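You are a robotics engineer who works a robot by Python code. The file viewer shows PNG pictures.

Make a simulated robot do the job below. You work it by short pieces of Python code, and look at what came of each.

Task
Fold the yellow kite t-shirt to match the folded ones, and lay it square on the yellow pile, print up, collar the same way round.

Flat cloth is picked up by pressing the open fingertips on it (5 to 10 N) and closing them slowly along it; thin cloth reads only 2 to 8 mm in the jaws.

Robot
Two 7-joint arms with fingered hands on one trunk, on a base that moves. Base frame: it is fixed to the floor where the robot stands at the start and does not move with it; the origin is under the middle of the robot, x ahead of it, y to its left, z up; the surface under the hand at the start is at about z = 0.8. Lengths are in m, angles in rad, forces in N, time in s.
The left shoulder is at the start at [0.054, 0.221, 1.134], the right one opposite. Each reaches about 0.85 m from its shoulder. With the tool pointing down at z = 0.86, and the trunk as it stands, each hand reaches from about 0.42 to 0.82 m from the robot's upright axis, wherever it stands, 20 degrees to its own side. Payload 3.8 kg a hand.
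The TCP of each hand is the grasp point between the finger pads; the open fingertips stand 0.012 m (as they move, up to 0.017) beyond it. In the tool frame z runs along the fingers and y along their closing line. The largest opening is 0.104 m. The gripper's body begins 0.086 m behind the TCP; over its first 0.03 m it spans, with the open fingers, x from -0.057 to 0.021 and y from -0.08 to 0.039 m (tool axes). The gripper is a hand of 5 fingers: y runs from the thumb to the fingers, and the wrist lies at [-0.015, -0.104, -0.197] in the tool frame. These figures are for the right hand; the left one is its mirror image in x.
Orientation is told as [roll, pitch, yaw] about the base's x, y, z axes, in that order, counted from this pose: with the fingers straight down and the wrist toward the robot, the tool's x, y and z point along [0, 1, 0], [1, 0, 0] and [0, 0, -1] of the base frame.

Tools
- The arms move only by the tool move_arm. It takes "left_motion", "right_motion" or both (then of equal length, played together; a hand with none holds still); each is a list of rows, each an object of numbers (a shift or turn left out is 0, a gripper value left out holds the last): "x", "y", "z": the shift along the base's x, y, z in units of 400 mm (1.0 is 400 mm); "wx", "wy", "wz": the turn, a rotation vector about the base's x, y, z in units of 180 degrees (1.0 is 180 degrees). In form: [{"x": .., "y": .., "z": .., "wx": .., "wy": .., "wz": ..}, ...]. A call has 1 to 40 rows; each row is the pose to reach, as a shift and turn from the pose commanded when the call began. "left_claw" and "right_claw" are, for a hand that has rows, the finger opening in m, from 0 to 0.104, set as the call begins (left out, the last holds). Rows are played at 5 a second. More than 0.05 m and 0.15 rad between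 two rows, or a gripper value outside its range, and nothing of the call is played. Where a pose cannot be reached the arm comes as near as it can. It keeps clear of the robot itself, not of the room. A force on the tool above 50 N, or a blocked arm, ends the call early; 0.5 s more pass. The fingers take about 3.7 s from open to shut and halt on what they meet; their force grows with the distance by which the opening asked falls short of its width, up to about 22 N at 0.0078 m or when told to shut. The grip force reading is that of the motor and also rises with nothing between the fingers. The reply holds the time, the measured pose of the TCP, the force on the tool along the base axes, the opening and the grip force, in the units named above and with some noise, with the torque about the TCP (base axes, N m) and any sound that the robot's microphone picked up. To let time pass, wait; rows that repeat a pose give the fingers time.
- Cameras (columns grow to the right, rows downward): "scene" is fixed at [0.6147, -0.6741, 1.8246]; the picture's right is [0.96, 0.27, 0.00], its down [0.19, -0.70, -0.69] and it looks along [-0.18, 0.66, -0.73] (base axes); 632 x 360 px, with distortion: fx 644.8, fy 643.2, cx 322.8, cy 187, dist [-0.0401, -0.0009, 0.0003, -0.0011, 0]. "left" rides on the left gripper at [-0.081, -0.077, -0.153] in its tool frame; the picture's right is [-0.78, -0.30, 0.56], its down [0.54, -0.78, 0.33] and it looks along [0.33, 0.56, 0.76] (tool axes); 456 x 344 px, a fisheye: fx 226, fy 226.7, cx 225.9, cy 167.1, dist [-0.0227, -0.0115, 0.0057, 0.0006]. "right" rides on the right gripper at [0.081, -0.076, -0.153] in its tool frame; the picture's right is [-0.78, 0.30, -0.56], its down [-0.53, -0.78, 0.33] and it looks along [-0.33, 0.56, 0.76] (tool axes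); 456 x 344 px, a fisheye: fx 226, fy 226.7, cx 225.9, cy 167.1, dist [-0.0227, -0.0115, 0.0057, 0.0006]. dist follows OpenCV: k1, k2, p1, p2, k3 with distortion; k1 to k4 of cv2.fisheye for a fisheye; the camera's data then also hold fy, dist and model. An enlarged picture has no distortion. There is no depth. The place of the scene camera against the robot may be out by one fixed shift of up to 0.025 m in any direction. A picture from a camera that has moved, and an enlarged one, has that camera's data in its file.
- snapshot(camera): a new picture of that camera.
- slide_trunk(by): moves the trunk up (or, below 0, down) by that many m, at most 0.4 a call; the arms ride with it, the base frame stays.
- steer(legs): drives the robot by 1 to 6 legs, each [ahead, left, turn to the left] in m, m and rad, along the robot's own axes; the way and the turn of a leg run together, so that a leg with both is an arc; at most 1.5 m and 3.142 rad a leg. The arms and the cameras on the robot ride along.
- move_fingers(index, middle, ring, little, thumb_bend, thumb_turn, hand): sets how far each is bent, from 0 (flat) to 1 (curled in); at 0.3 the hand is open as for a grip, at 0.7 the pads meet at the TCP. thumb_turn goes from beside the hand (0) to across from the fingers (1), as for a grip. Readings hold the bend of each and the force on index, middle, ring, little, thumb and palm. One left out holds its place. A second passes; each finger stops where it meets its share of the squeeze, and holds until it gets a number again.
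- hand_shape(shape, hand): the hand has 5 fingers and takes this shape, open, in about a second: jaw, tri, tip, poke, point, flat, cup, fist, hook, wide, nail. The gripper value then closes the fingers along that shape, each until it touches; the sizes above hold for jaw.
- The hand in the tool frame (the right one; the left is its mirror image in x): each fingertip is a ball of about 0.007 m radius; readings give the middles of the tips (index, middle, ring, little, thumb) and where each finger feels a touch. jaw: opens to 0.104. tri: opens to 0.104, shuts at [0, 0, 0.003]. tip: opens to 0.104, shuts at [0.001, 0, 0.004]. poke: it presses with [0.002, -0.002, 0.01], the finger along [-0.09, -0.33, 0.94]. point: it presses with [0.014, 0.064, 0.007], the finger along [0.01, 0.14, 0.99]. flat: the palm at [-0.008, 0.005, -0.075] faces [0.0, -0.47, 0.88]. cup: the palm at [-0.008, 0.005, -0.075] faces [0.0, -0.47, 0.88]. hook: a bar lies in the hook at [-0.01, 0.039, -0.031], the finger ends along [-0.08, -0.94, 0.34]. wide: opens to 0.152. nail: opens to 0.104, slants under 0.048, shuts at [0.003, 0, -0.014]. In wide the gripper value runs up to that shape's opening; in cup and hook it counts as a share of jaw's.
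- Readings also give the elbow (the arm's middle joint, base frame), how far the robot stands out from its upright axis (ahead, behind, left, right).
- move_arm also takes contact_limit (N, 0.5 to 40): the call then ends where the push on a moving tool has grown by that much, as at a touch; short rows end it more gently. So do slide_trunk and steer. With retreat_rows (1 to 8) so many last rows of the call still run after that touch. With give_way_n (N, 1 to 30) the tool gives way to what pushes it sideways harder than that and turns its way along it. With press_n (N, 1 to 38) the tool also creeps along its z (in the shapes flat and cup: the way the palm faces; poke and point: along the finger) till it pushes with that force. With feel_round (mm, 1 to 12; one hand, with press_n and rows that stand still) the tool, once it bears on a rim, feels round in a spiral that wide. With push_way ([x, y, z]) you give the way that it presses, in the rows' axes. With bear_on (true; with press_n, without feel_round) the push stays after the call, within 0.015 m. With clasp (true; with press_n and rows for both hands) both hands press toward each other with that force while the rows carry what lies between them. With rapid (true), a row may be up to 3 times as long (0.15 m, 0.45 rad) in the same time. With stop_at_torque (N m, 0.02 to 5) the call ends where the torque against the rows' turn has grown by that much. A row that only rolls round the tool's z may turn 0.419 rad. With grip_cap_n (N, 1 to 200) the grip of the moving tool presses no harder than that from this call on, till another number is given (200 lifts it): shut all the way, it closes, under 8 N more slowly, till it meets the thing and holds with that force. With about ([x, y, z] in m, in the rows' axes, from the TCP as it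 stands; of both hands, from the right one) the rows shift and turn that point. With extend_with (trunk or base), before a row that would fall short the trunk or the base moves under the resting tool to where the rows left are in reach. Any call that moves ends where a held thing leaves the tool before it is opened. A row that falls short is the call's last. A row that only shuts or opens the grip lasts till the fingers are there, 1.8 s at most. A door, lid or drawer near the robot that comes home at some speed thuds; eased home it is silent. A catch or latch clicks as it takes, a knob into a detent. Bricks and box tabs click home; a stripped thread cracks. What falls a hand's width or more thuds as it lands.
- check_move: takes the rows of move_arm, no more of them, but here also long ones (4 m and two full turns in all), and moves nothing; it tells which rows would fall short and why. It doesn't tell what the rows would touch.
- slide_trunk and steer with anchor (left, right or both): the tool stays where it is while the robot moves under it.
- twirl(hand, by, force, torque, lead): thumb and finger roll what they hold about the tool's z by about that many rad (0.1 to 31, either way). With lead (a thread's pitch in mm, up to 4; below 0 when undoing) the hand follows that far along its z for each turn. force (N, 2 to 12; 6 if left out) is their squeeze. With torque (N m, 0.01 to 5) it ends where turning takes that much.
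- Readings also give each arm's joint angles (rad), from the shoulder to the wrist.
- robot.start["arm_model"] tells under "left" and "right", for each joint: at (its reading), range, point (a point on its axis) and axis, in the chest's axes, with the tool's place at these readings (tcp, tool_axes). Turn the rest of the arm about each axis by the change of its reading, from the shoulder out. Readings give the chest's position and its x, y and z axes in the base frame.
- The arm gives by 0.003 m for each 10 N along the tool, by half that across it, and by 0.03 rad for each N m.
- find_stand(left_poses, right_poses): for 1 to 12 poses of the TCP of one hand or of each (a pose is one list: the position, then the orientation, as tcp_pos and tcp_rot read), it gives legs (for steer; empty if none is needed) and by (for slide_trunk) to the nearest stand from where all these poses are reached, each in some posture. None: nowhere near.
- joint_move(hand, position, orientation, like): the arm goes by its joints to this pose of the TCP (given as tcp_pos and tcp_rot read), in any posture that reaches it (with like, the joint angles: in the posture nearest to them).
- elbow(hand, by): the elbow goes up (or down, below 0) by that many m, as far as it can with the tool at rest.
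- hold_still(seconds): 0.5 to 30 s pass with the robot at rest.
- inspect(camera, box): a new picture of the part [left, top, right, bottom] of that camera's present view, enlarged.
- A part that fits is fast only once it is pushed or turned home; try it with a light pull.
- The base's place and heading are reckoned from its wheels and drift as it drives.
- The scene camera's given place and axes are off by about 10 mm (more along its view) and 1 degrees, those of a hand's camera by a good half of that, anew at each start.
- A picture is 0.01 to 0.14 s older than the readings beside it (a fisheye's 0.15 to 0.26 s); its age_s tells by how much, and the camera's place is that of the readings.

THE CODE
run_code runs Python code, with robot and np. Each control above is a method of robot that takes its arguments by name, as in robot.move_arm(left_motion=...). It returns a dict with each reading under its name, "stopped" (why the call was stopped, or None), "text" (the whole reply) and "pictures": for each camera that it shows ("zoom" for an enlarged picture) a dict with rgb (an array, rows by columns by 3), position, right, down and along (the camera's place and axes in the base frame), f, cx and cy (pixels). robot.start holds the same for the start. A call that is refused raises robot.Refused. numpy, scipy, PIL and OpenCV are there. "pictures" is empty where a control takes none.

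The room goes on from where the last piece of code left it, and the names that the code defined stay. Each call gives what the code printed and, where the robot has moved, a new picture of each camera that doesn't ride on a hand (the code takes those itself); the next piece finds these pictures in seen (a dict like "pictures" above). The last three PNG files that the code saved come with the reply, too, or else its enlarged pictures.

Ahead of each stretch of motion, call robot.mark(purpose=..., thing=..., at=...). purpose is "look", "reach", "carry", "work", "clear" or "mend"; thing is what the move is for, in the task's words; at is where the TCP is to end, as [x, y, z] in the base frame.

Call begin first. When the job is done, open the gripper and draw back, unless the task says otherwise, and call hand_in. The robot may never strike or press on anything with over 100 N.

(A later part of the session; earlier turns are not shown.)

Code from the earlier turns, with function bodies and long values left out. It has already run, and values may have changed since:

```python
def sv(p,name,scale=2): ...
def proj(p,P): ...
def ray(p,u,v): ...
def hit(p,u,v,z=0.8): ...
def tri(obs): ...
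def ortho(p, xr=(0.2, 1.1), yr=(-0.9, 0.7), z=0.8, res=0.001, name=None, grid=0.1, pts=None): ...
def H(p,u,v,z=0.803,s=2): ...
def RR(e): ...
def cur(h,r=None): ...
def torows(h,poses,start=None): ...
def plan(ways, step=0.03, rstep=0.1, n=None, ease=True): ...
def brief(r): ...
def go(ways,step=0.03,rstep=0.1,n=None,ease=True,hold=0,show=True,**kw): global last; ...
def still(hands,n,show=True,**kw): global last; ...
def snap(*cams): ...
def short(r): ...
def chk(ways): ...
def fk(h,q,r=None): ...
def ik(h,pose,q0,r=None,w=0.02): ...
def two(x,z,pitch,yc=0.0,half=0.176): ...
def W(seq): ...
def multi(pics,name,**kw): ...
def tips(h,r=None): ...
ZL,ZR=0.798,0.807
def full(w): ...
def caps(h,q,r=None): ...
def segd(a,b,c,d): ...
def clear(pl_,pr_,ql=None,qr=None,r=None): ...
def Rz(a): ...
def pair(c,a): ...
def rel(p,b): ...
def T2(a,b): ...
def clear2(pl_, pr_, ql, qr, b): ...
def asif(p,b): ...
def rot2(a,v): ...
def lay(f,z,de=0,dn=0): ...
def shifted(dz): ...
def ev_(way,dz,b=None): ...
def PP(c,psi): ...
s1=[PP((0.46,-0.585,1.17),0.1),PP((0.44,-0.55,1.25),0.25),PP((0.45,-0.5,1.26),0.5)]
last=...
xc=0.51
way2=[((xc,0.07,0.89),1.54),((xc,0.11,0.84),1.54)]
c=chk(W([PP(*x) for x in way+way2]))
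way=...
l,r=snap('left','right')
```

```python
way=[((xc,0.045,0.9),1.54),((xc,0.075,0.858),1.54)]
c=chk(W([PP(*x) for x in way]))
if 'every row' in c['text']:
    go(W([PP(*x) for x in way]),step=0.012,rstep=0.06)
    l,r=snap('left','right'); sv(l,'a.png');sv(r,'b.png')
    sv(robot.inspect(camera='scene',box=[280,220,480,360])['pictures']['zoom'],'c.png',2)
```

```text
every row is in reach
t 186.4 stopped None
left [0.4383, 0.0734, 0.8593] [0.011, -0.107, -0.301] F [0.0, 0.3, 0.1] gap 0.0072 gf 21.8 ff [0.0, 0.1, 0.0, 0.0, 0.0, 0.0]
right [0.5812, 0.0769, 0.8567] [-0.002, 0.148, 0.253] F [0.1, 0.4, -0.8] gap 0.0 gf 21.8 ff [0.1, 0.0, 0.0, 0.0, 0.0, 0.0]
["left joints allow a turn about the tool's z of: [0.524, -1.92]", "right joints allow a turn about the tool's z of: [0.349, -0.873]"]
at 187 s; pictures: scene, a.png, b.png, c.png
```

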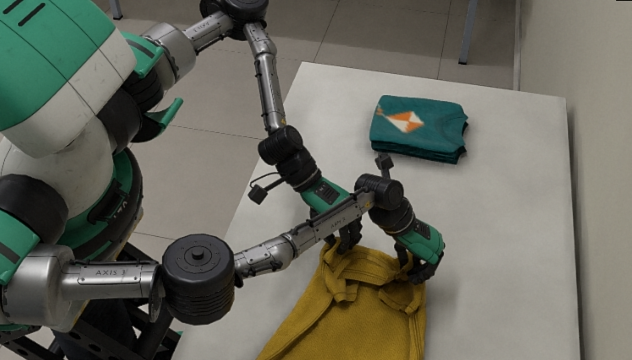

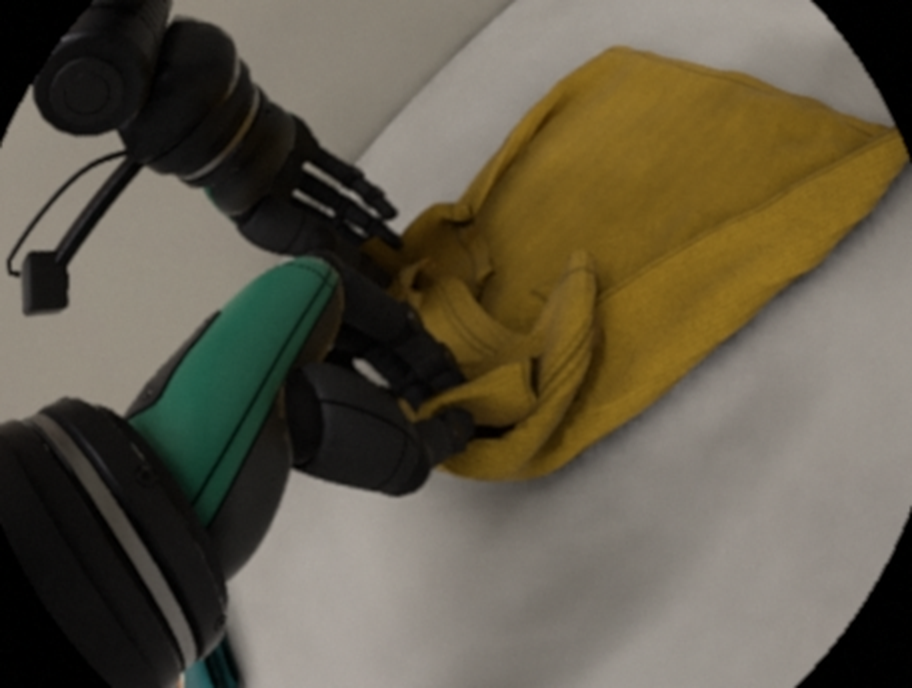

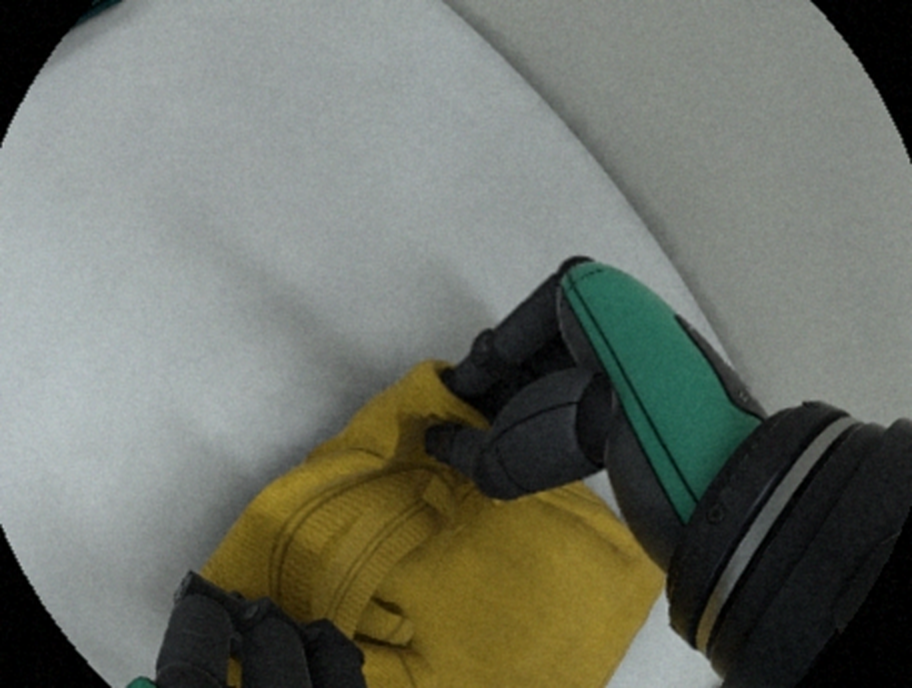

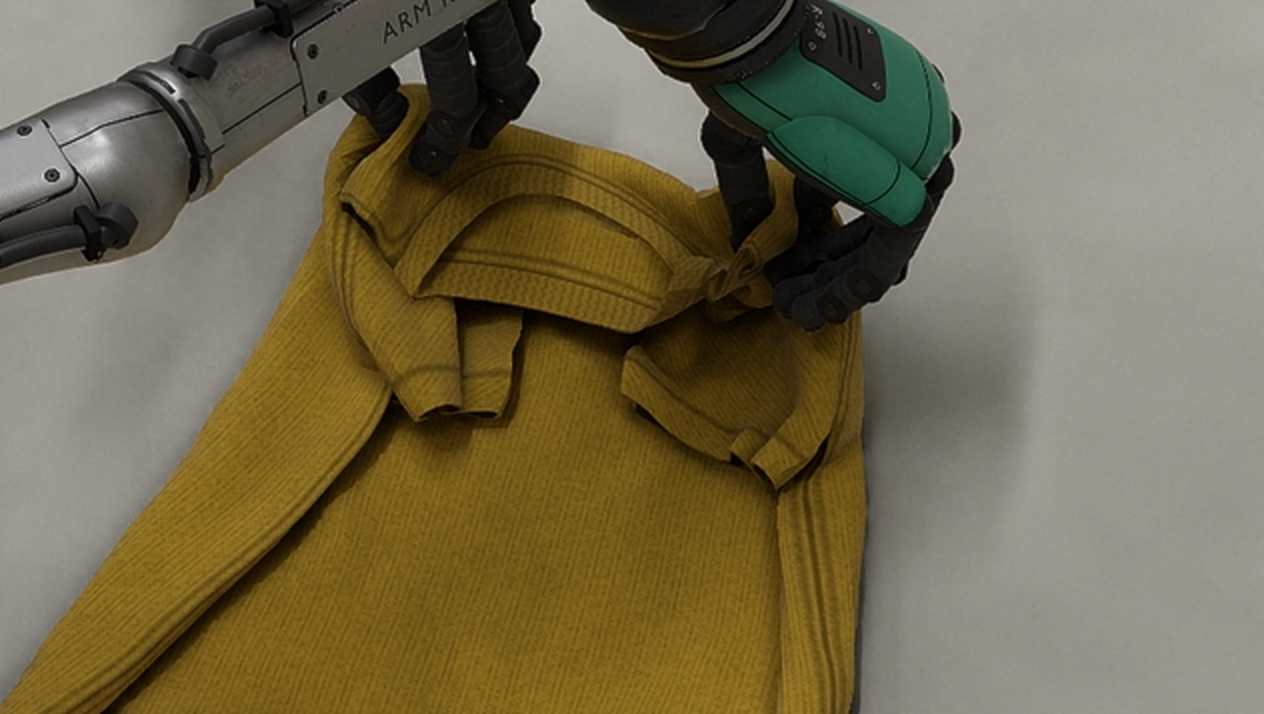

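```python
robot.mark(purpose='clear',thing='yellow kite t-shirt (lying print down)',at=[0.58,0.06,0.95])
cl,cr=cur('left'),cur('right')
go({'left':[cl+[0,0.004,0,0,0,0]],'right':[cr+[0,0.004,0,0,0,0]]},n=5,ease=False,left_claw=0.028,right_claw=0.028,show=False)
w={'left':[[0.436,0.085,0.91,0,-0.1,-0.3],[0.43,0.06,0.97,0,-0.1,-0.3]],'right':[[0.582,0.08,0.91,0,0.08,0.25],[0.6,-0.02,0.97,0,0,0.15]]}
c=chk(w)
if 'every row' in c['text']: go(w,step=0.022)
l,r=snap('left','right')
multi([l,r],'a.png',xr=(0.3,0.72),yr=(-0.33,0.23),z=0.806,res=0.0006,grid=0.05)
sv(robot.inspect(camera='scene',box=[260,200,500,360])['pictures']['zoom'],'c.png',2)
```

```text
every row is in reach
t 191.4 stopped None
left [0.4299, 0.0599, 0.9702] [-0.004, -0.1, -0.297] F [0.0, 0.4, 0.3] gap 0.0293 gf 0.0 ff [0.0, 0.0, 0.1, 0.0, 0.0, 0.0]
right [0.5999, -0.0198, 0.9703] [0.002, 0.0, 0.146] F [-0.2, 0.1, -0.3] gap 0.027 gf 0.1 ff [0.0, 0.0, 0.1, 0.0, 0.0, 0.0]
["left joints allow a turn about the tool's z of: [2.967, -1.92]", "right joints allow a turn about the tool's z of: [1.047, -1.571]"]
at 191 s; pictures: scene, a.png, c.png
```

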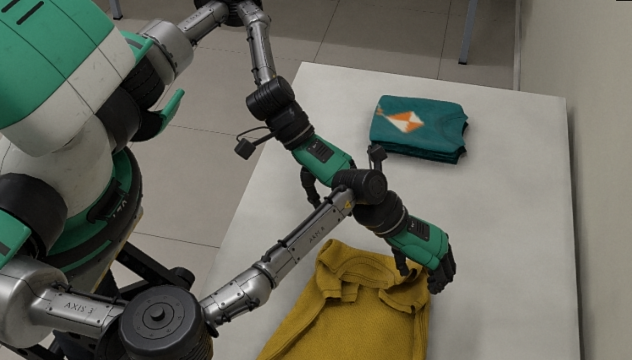

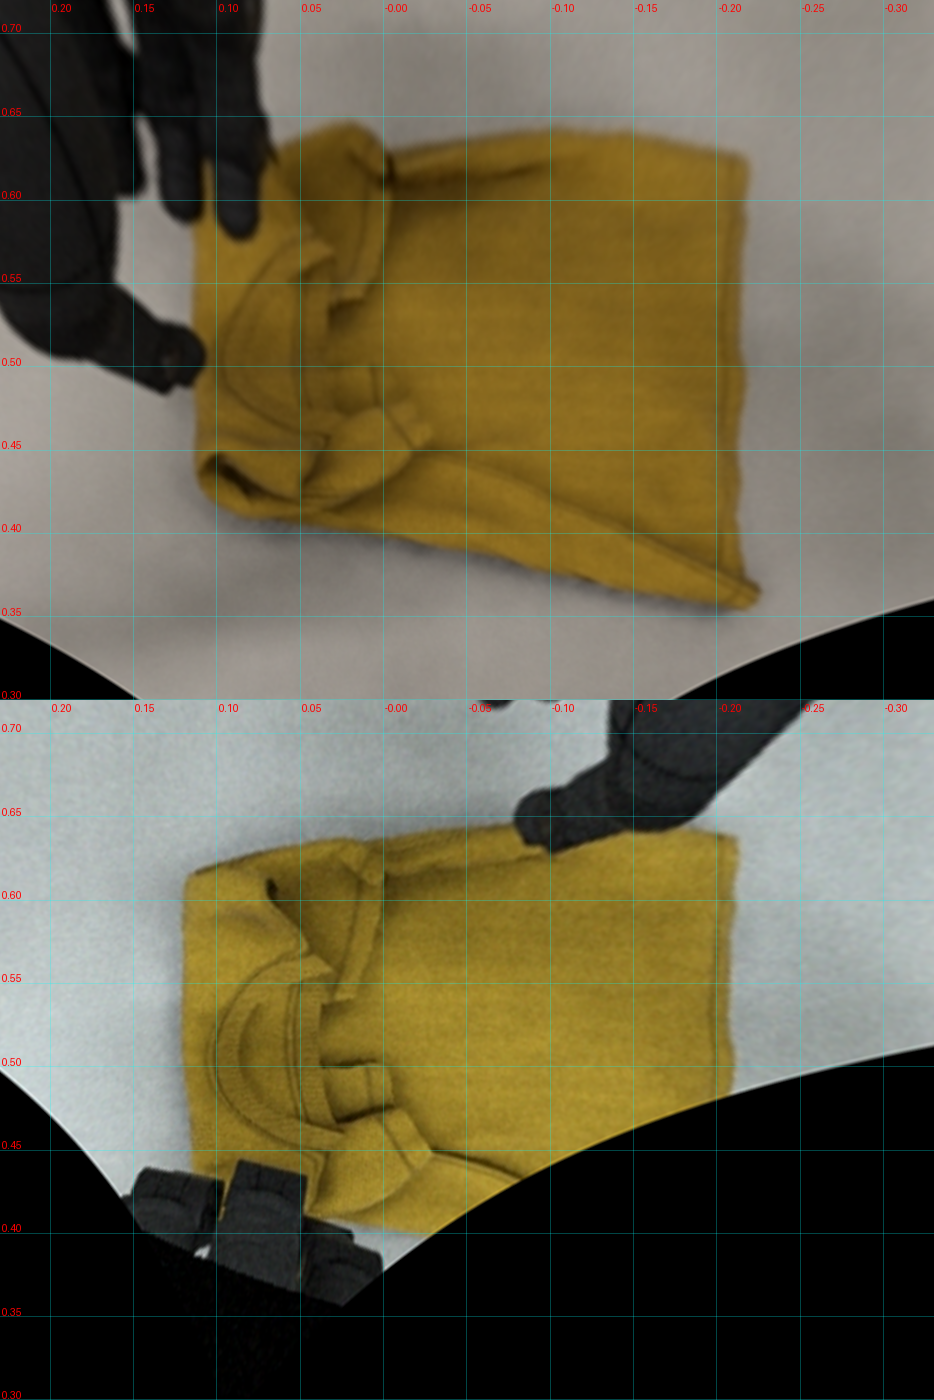

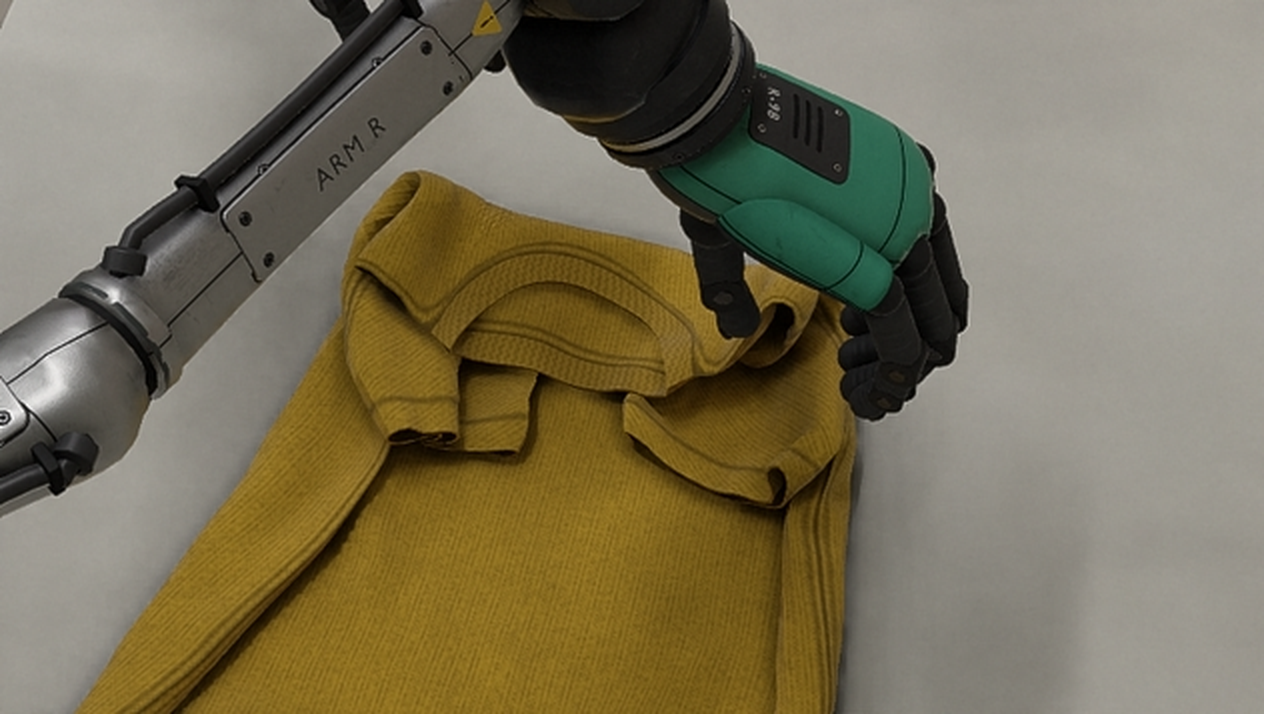

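```python
def boxat(p,P,half):
    u,v=proj(p,np.array(P)); h,w=p['rgb'].shape[:2]
    u=np.clip(u,half,w-half); v=np.clip(v,half,h-half); return [int(u-half),int(v-half),int(u+half),int(v+half)]
Pq=[0.57,0.015,0.82]
zl=robot.inspect(camera='left',box=boxat(l,Pq,45))['pictures']['zoom']; sv(zl,'a.png',2)
zr=robot.inspect(camera='right',box=boxat(r,Pq,55))['pictures']['zoom']; sv(zr,'b.png',2)
zs=robot.inspect(camera='scene',box=[355,255,445,325])['pictures']['zoom']; sv(zs,'c.png',2)
```

```text
at 191 s; pictures: a.png, b.png, c.png
```

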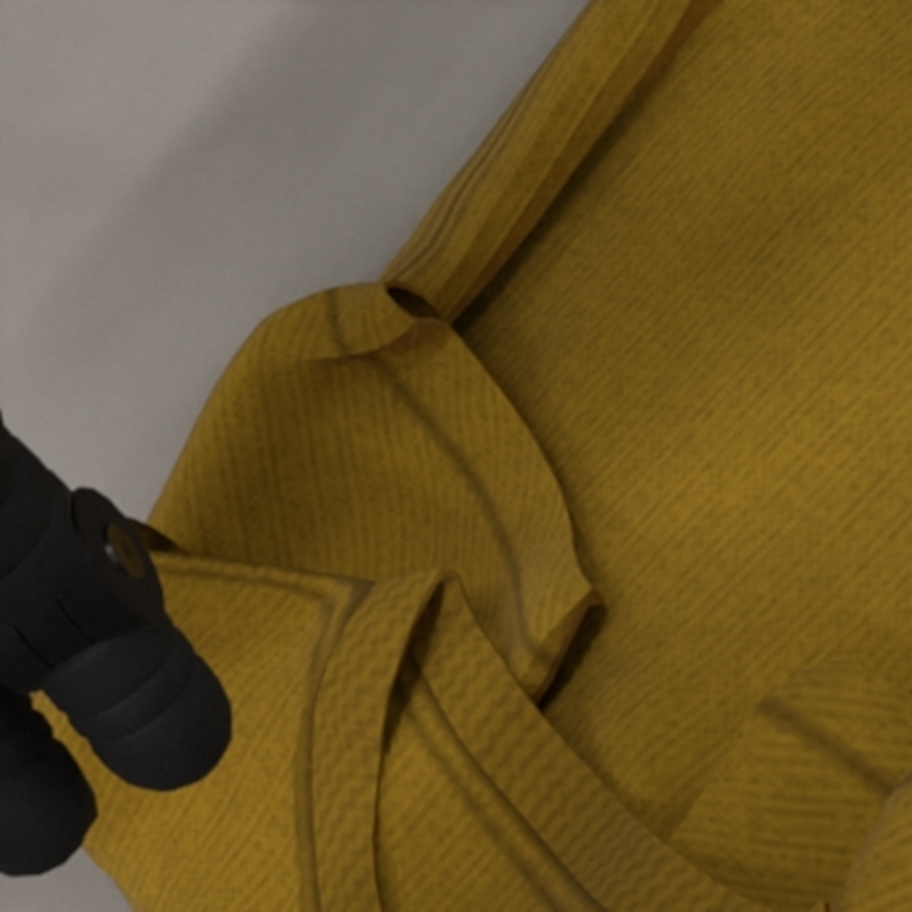

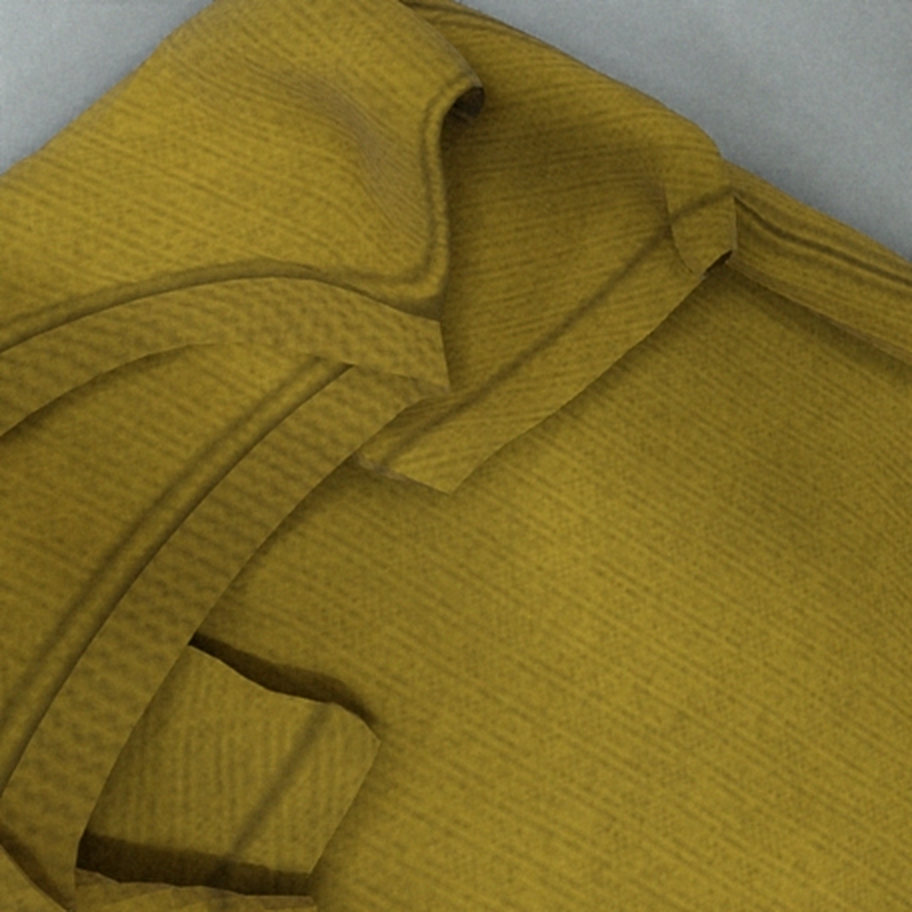

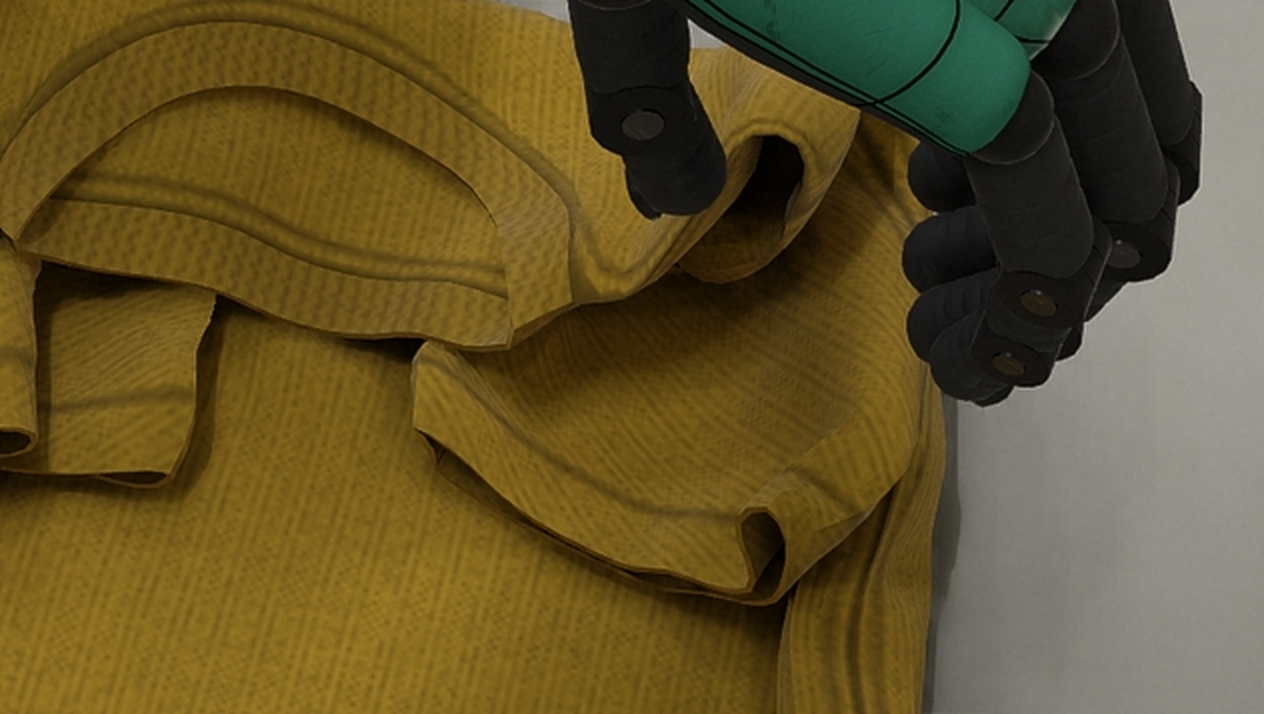

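```python
def T3(*o): X,e=tri([(p,u/2,v/2) for p,u,v in o]); return X.round(4),np.round(e,4)
a=T3((zl,443,572),(zr,450,390)); print('collar tip L/R',a)
print('collar tip scene/left',T3((zl,443,572),(zs,510,347)),'scene/right',T3((zr,450,390),(zs,510,347)))
print('cuff corner',T3((zl,598,598),(zr,450,492)),T3((zl,598,598),(zs,415,428)))
print('roll opening scene/right',T3((zr,470,92),(zs,775,140)))
print('roll top left-cam ray',[hit(zl,150/2,550/2,z).round(3) for z in (0.825,0.835,0.845)])
print('roll right-cam ray',[hit(zr,465/2,80/2,z).round(3) for z in (0.835,0.845,0.855)])
Pq=[0.63,-0.2,0.805]
z2=robot.inspect(camera='right',box=boxat(r,Pq,50))['pictures']['zoom']; sv(z2,'a.png',2)
z3=robot.inspect(camera='left',box=boxat(l,Pq,40))['pictures']['zoom']; sv(z3,'b.png',2)
```

```text
collar tip L/R (array([0.5563, 0.029 , 0.8169]), array([0.0008, 0.0008]))
collar tip scene/left (array([0.5501, 0.0248, 0.8201]), array([0.0043, 0.0043])) scene/right (array([0.5521, 0.0281, 0.8114]), array([0.0049, 0.0049]))
cuff corner (array([0.5428, 0.014 , 0.7974]), array([0.0008, 0.0008])) (array([0.5352, 0.0112, 0.805 ]), array([0.0028, 0.0028]))
roll opening scene/right (array([0.5927, 0.0634, 0.847 ]), array([0.006, 0.006]))
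roll top left-cam ray [array([0.605, 0.064, 0.825]), array([0.595, 0.062, 0.835]), array([0.585, 0.061, 0.845])]
roll right-cam ray [array([0.604, 0.069, 0.835]), array([0.6  , 0.069, 0.845]), array([0.597, 0.068, 0.855])]
at 191 s; pictures: a.png, b.png
```

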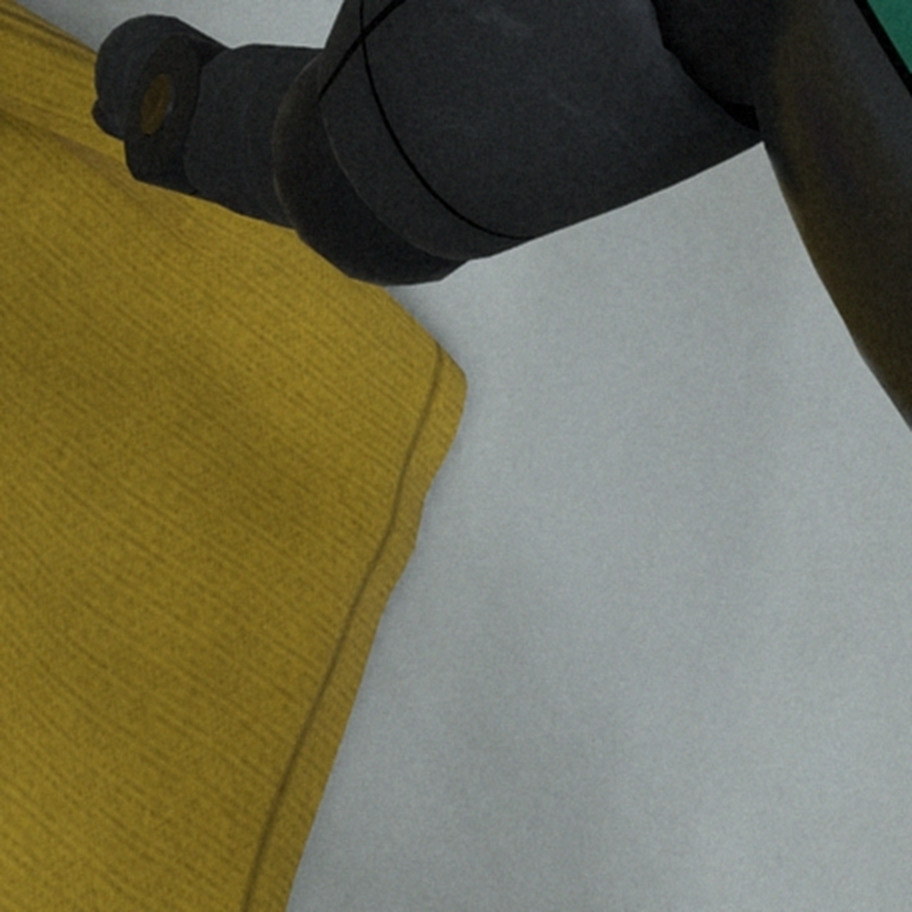

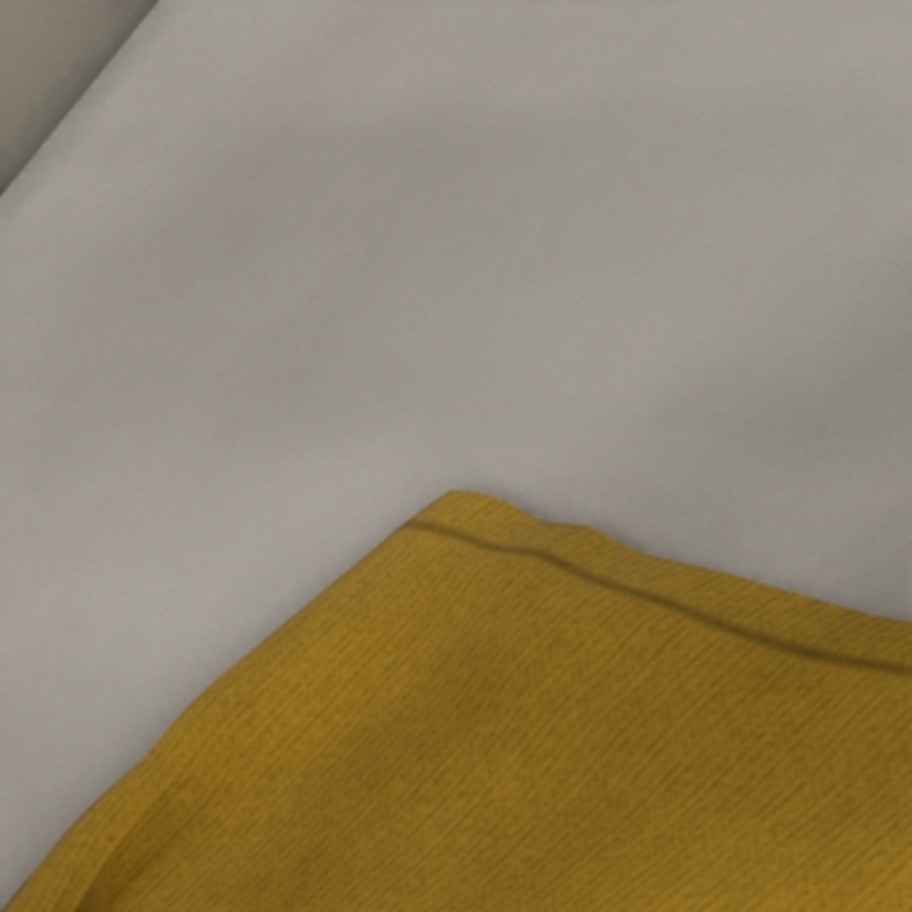

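```python
robot.mark(purpose='mend',thing='yellow kite t-shirt (take its far side to shake it out flat)',at=[0.602,0.082,0.832])
w={'left':[[0.52,0.085,0.94,0,-0.05,-0.28],[0.601,0.082,0.878,0,0,-0.25]],'right':[[0.615,-0.14,0.93,0,0,0.05],[0.617,-0.185,0.86,0,0,0]]}
c=chk(w)
if 'every row' in c['text']:
    go(w,step=0.028,left_claw=0.036,right_claw=0.04)
    l,r=snap('left','right')
    zl=robot.inspect(camera='left',box=[170,140,330,300])['pictures']['zoom']; sv(zl,'a.png',2)
    ortho(r,xr=(0.5,0.72),yr=(-0.28,-0.06),z=ZR+0.003,res=0.0003,name='b.png',grid=0.05,pts=tips('right'))
    zs=robot.inspect(camera='scene',box=[365,215,465,300])['pictures']['zoom']; sv(zs,'c.png',2)
```

```text
every row is in reach
t 194.2 stopped None
left [0.6014, 0.0814, 0.878] [-0.002, -0.004, -0.255] F [-0.5, 0.0, 0.1] gap 0.0364 gf 0.0 ff [0.1, 0.1, 0.0, 0.0, 0.0, 0.0]
right [0.6167, -0.1851, 0.8593] [-0.002, 0.004, 0.002] F [-0.1, 0.5, -0.5] gap 0.0378 gf 0.0 ff [0.1, 0.0, 0.0, 0.0, 0.0, 0.1]
["left joints allow a turn about the tool's z of: [1.745, -2.443]", "right joints allow a turn about the tool's z of: [1.571, -1.745]"]
at 194 s; pictures: scene, a.png, b.png, c.png
```

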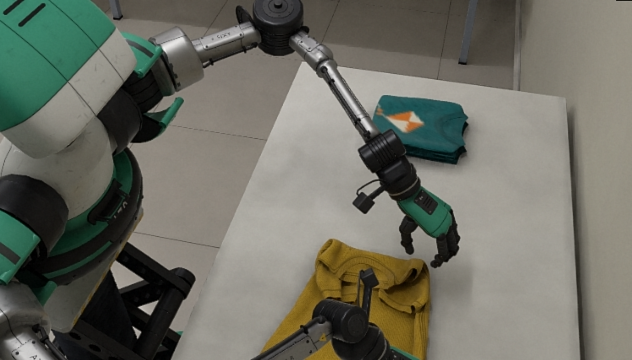

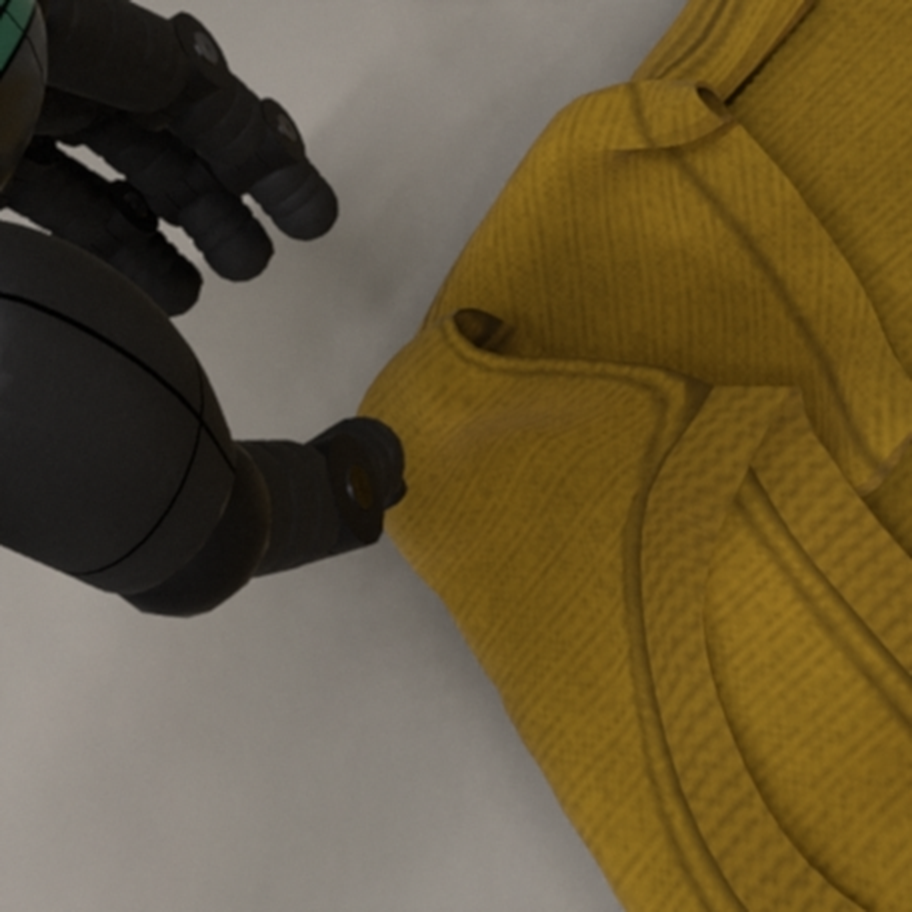

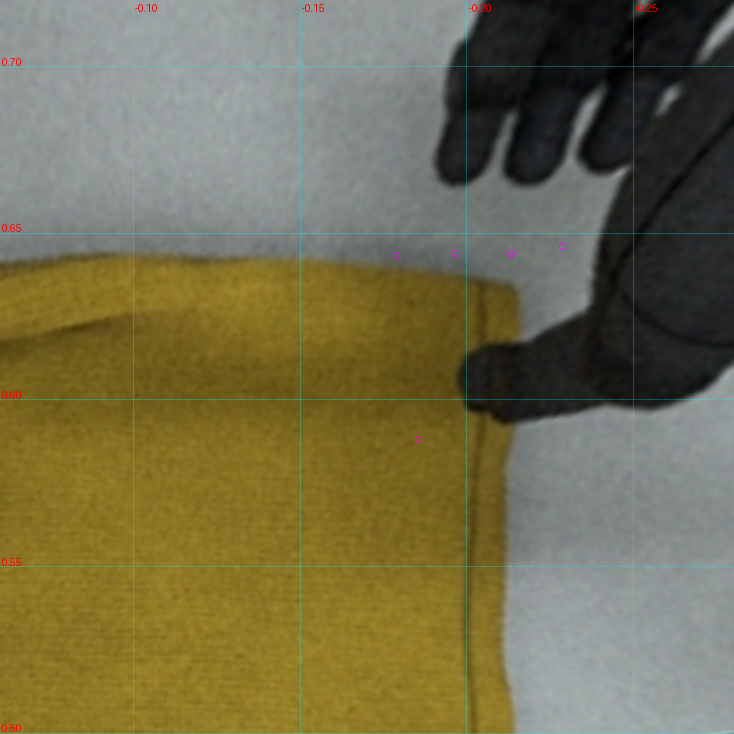

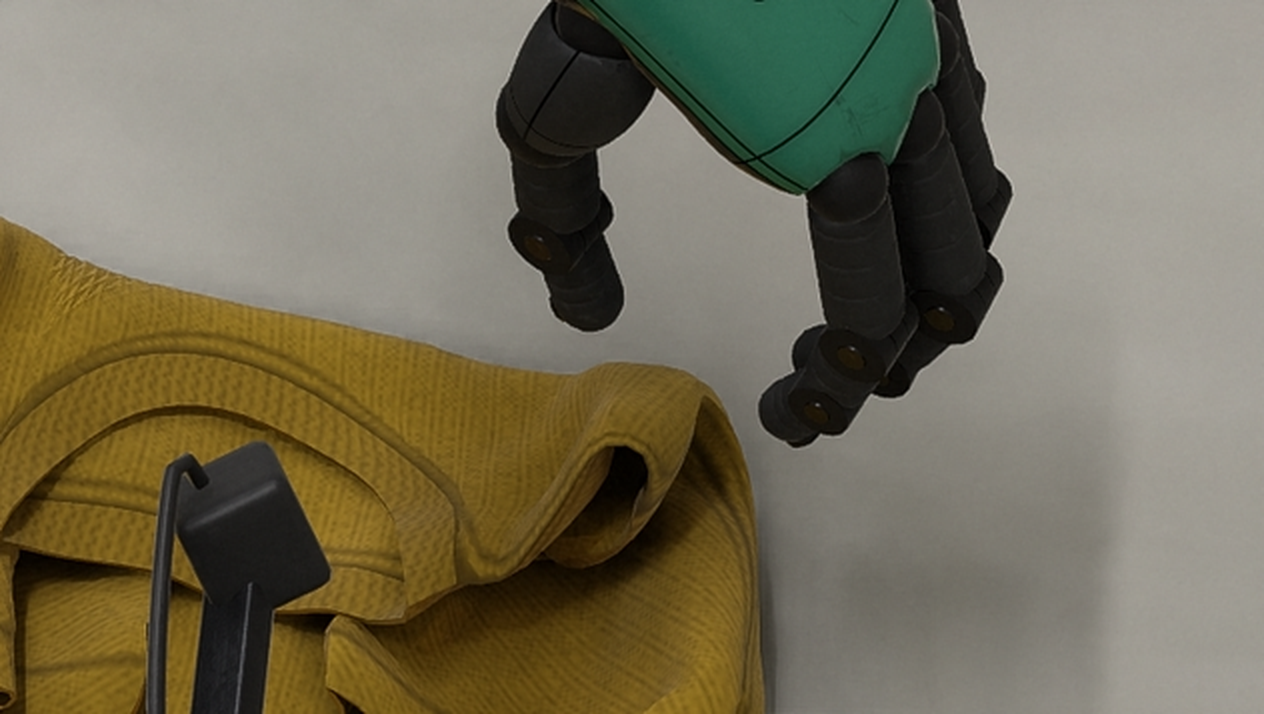

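```python
th_=tips('left')[4]; w_=ray(zs,588/2,298/2); off=(th_-zs['position'])-w_*((th_-zs['position'])@w_); print('scene offset',off.round(4))
zs2=dict(zs); zs2['position']=zs['position']+off
print('roll opening top',T3((zl,450,322),(zs2,620,438)))
print('collar tip',T3((zl,800,390),(zs2,408,618)))
print('roll far end',[hit(zs2,660/2,375/2,z).round(3) for z in (0.825,0.835)])
```

```text
scene offset [0.0022 0.0062 0.0048]
roll opening top (array([0.5893, 0.0607, 0.8638]), array([0.0009, 0.0009]))
collar tip (array([0.5515, 0.0272, 0.826 ]), array([0.0009, 0.0009]))
roll far end [array([0.593, 0.109, 0.825]), array([0.594, 0.102, 0.835])]
at 194 s; pictures: none, as the robot has not moved
```

```python
go({'left':[[0.595,0.074,0.843,0,0,-0.2]],'right':[[0.617,-0.187,0.822,0,0,0]]},step=0.012,show=False)
still(['right'],5,press_n=7,show=False)
sv(robot.inspect(camera='scene',box=[365,225,465,310])['pictures']['zoom'],'a.png',2)
still(['right'],9,press_n=7,right_claw=0.0,show=False)
still(['left'],8,left_claw=0.0)
sv(robot.inspect(camera='left',box=[170,140,330,300])['pictures']['zoom'],'b.png',2)
sv(robot.inspect(camera='right',box=[130,140,290,270])['pictures']['zoom'],'c.png',2)
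```

```text
t 204.4 stopped None
left [0.5945, 0.0751, 0.8434] [0.004, 0.0, -0.199] F [-0.1, 0.4, 0.0] gap 0.0 gf 21.4 ff [0.1, 0.0, 0.1, 0.0, 0.0, 0.1]
right [0.617, -0.1857, 0.816] [-0.001, -0.007, 0.002] F [0.0, 1.2, 6.4] gap 0.0 gf 22.0 ff [0.0, 0.0, 0.0, 0.0, 0.2, 0.0]
["left joints allow a turn about the tool's z of: [1.92, -2.443]"]
at 204 s; pictures: scene, a.png, b.png, c.png
```

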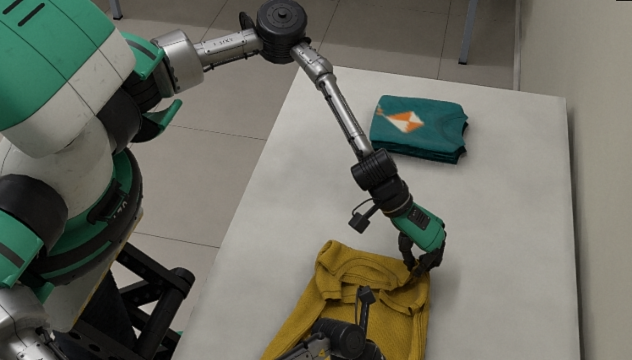

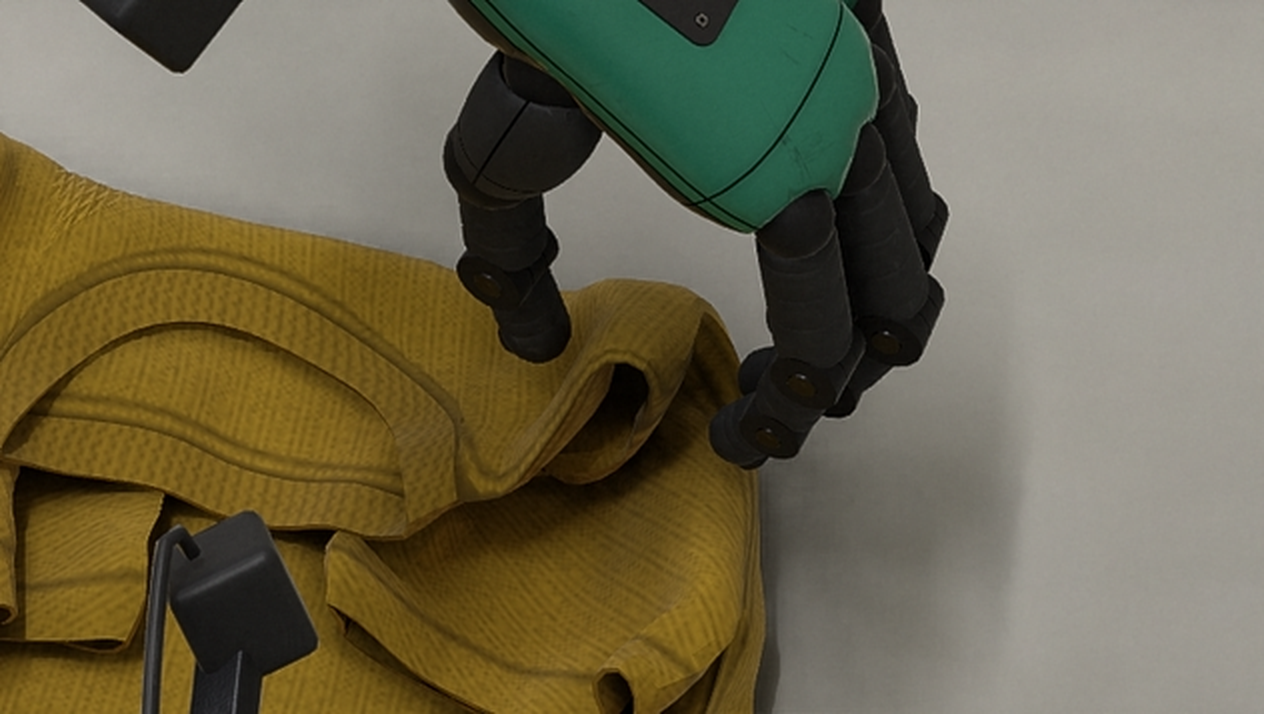

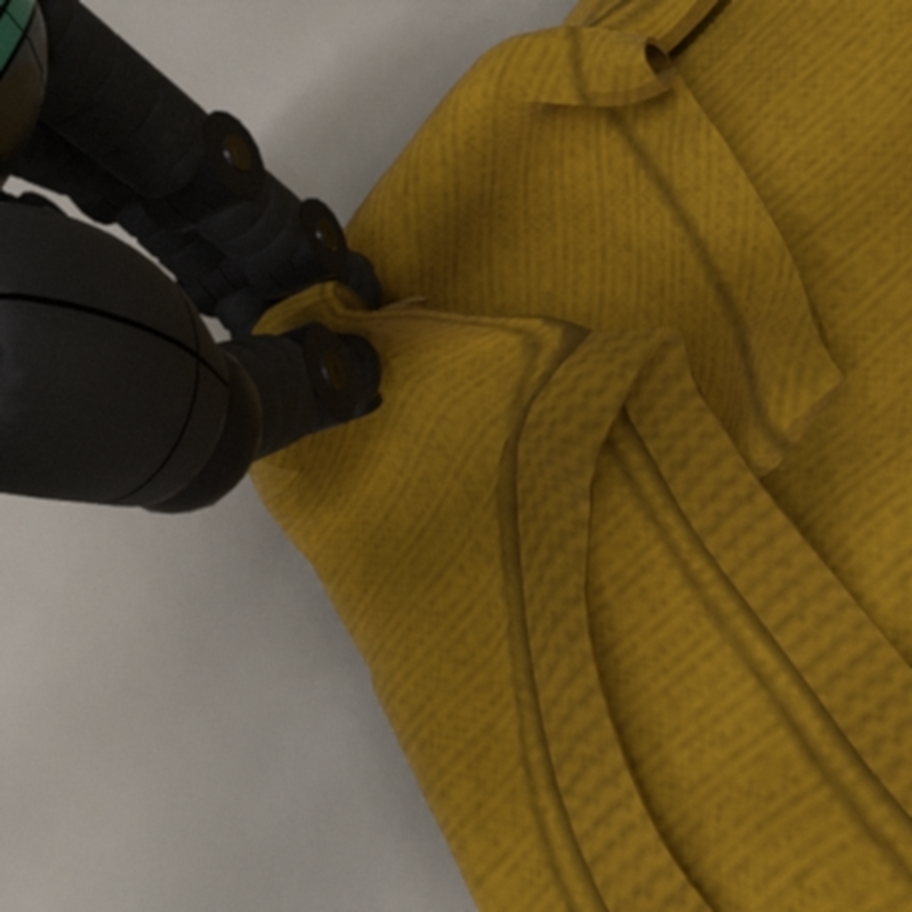

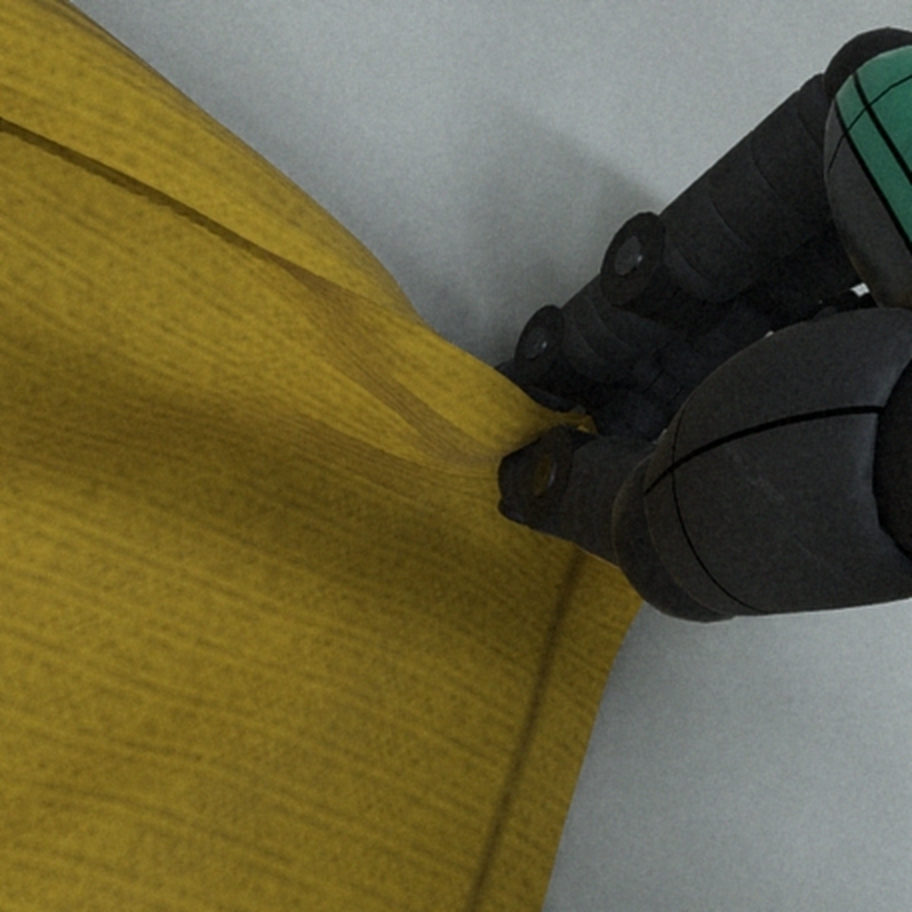

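```python
import inspect as _i
print(last['text'][:1800])
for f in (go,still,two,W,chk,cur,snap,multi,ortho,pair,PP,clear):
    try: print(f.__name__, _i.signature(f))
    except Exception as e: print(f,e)
ps=snap('left','right')
print(type(ps))
s=robot.snapshot(camera='scene')['pictures']['scene']
sv(s,'sc.png',2)
```

```text
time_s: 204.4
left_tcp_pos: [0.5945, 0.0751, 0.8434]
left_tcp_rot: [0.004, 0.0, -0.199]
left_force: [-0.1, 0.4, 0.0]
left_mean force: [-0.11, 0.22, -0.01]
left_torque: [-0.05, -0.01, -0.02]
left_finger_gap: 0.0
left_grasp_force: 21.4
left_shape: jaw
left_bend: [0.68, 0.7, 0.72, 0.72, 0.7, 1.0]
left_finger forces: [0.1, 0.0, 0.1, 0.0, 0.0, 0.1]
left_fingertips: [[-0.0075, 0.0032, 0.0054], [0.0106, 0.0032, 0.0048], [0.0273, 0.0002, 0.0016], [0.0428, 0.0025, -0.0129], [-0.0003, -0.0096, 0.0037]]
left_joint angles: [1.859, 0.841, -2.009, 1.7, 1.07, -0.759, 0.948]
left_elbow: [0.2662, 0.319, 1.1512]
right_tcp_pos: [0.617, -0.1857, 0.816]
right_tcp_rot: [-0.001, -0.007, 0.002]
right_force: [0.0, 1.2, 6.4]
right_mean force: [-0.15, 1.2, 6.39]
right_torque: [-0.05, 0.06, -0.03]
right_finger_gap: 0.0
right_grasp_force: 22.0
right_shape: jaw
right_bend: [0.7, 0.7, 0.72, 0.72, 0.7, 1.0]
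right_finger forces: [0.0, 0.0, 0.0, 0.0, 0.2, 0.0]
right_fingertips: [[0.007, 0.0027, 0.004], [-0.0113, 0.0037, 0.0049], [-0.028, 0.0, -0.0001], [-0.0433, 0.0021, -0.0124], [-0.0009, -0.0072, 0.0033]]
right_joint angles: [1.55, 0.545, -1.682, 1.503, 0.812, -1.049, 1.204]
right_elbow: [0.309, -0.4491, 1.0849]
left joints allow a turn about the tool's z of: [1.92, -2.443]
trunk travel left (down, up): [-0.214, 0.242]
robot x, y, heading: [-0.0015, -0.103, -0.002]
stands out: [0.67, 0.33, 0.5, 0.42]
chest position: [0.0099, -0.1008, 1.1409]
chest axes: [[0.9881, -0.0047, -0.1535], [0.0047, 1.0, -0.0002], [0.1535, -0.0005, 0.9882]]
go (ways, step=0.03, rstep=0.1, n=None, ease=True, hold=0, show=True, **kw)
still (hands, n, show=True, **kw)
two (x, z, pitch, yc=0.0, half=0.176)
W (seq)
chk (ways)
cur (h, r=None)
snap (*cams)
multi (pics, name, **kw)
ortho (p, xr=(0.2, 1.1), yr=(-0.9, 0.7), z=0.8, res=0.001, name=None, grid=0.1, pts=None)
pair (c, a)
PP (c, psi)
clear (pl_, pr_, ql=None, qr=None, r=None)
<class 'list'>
at 204 s; pictures: sc.png
```

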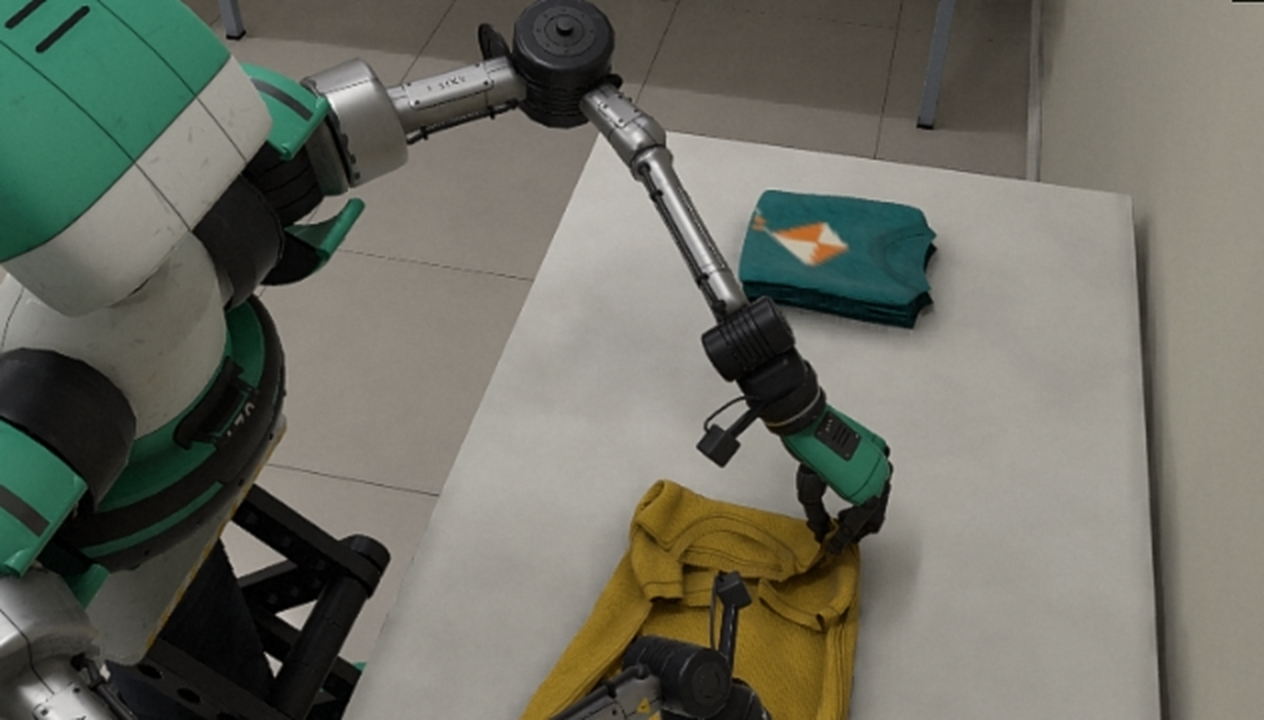

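```python
sv(ps[0],'l.png',2); sv(ps[1],'r.png',2)
print(cur('left'),cur('right'))
print(two(0.78,1.16,-0.5,yc=-0.1))
```

```text
[ 0.5945  0.0751  0.8434  0.004   0.     -0.199 ] [ 0.617  -0.1857  0.816  -0.001  -0.007   0.002 ]
([0.78, 0.07599999999999998, 1.156, 0, -0.5, 0], [0.78, -0.276, 1.1649999999999998, 0, -0.5, 0])
at 204 s; pictures: l.png, r.png
```

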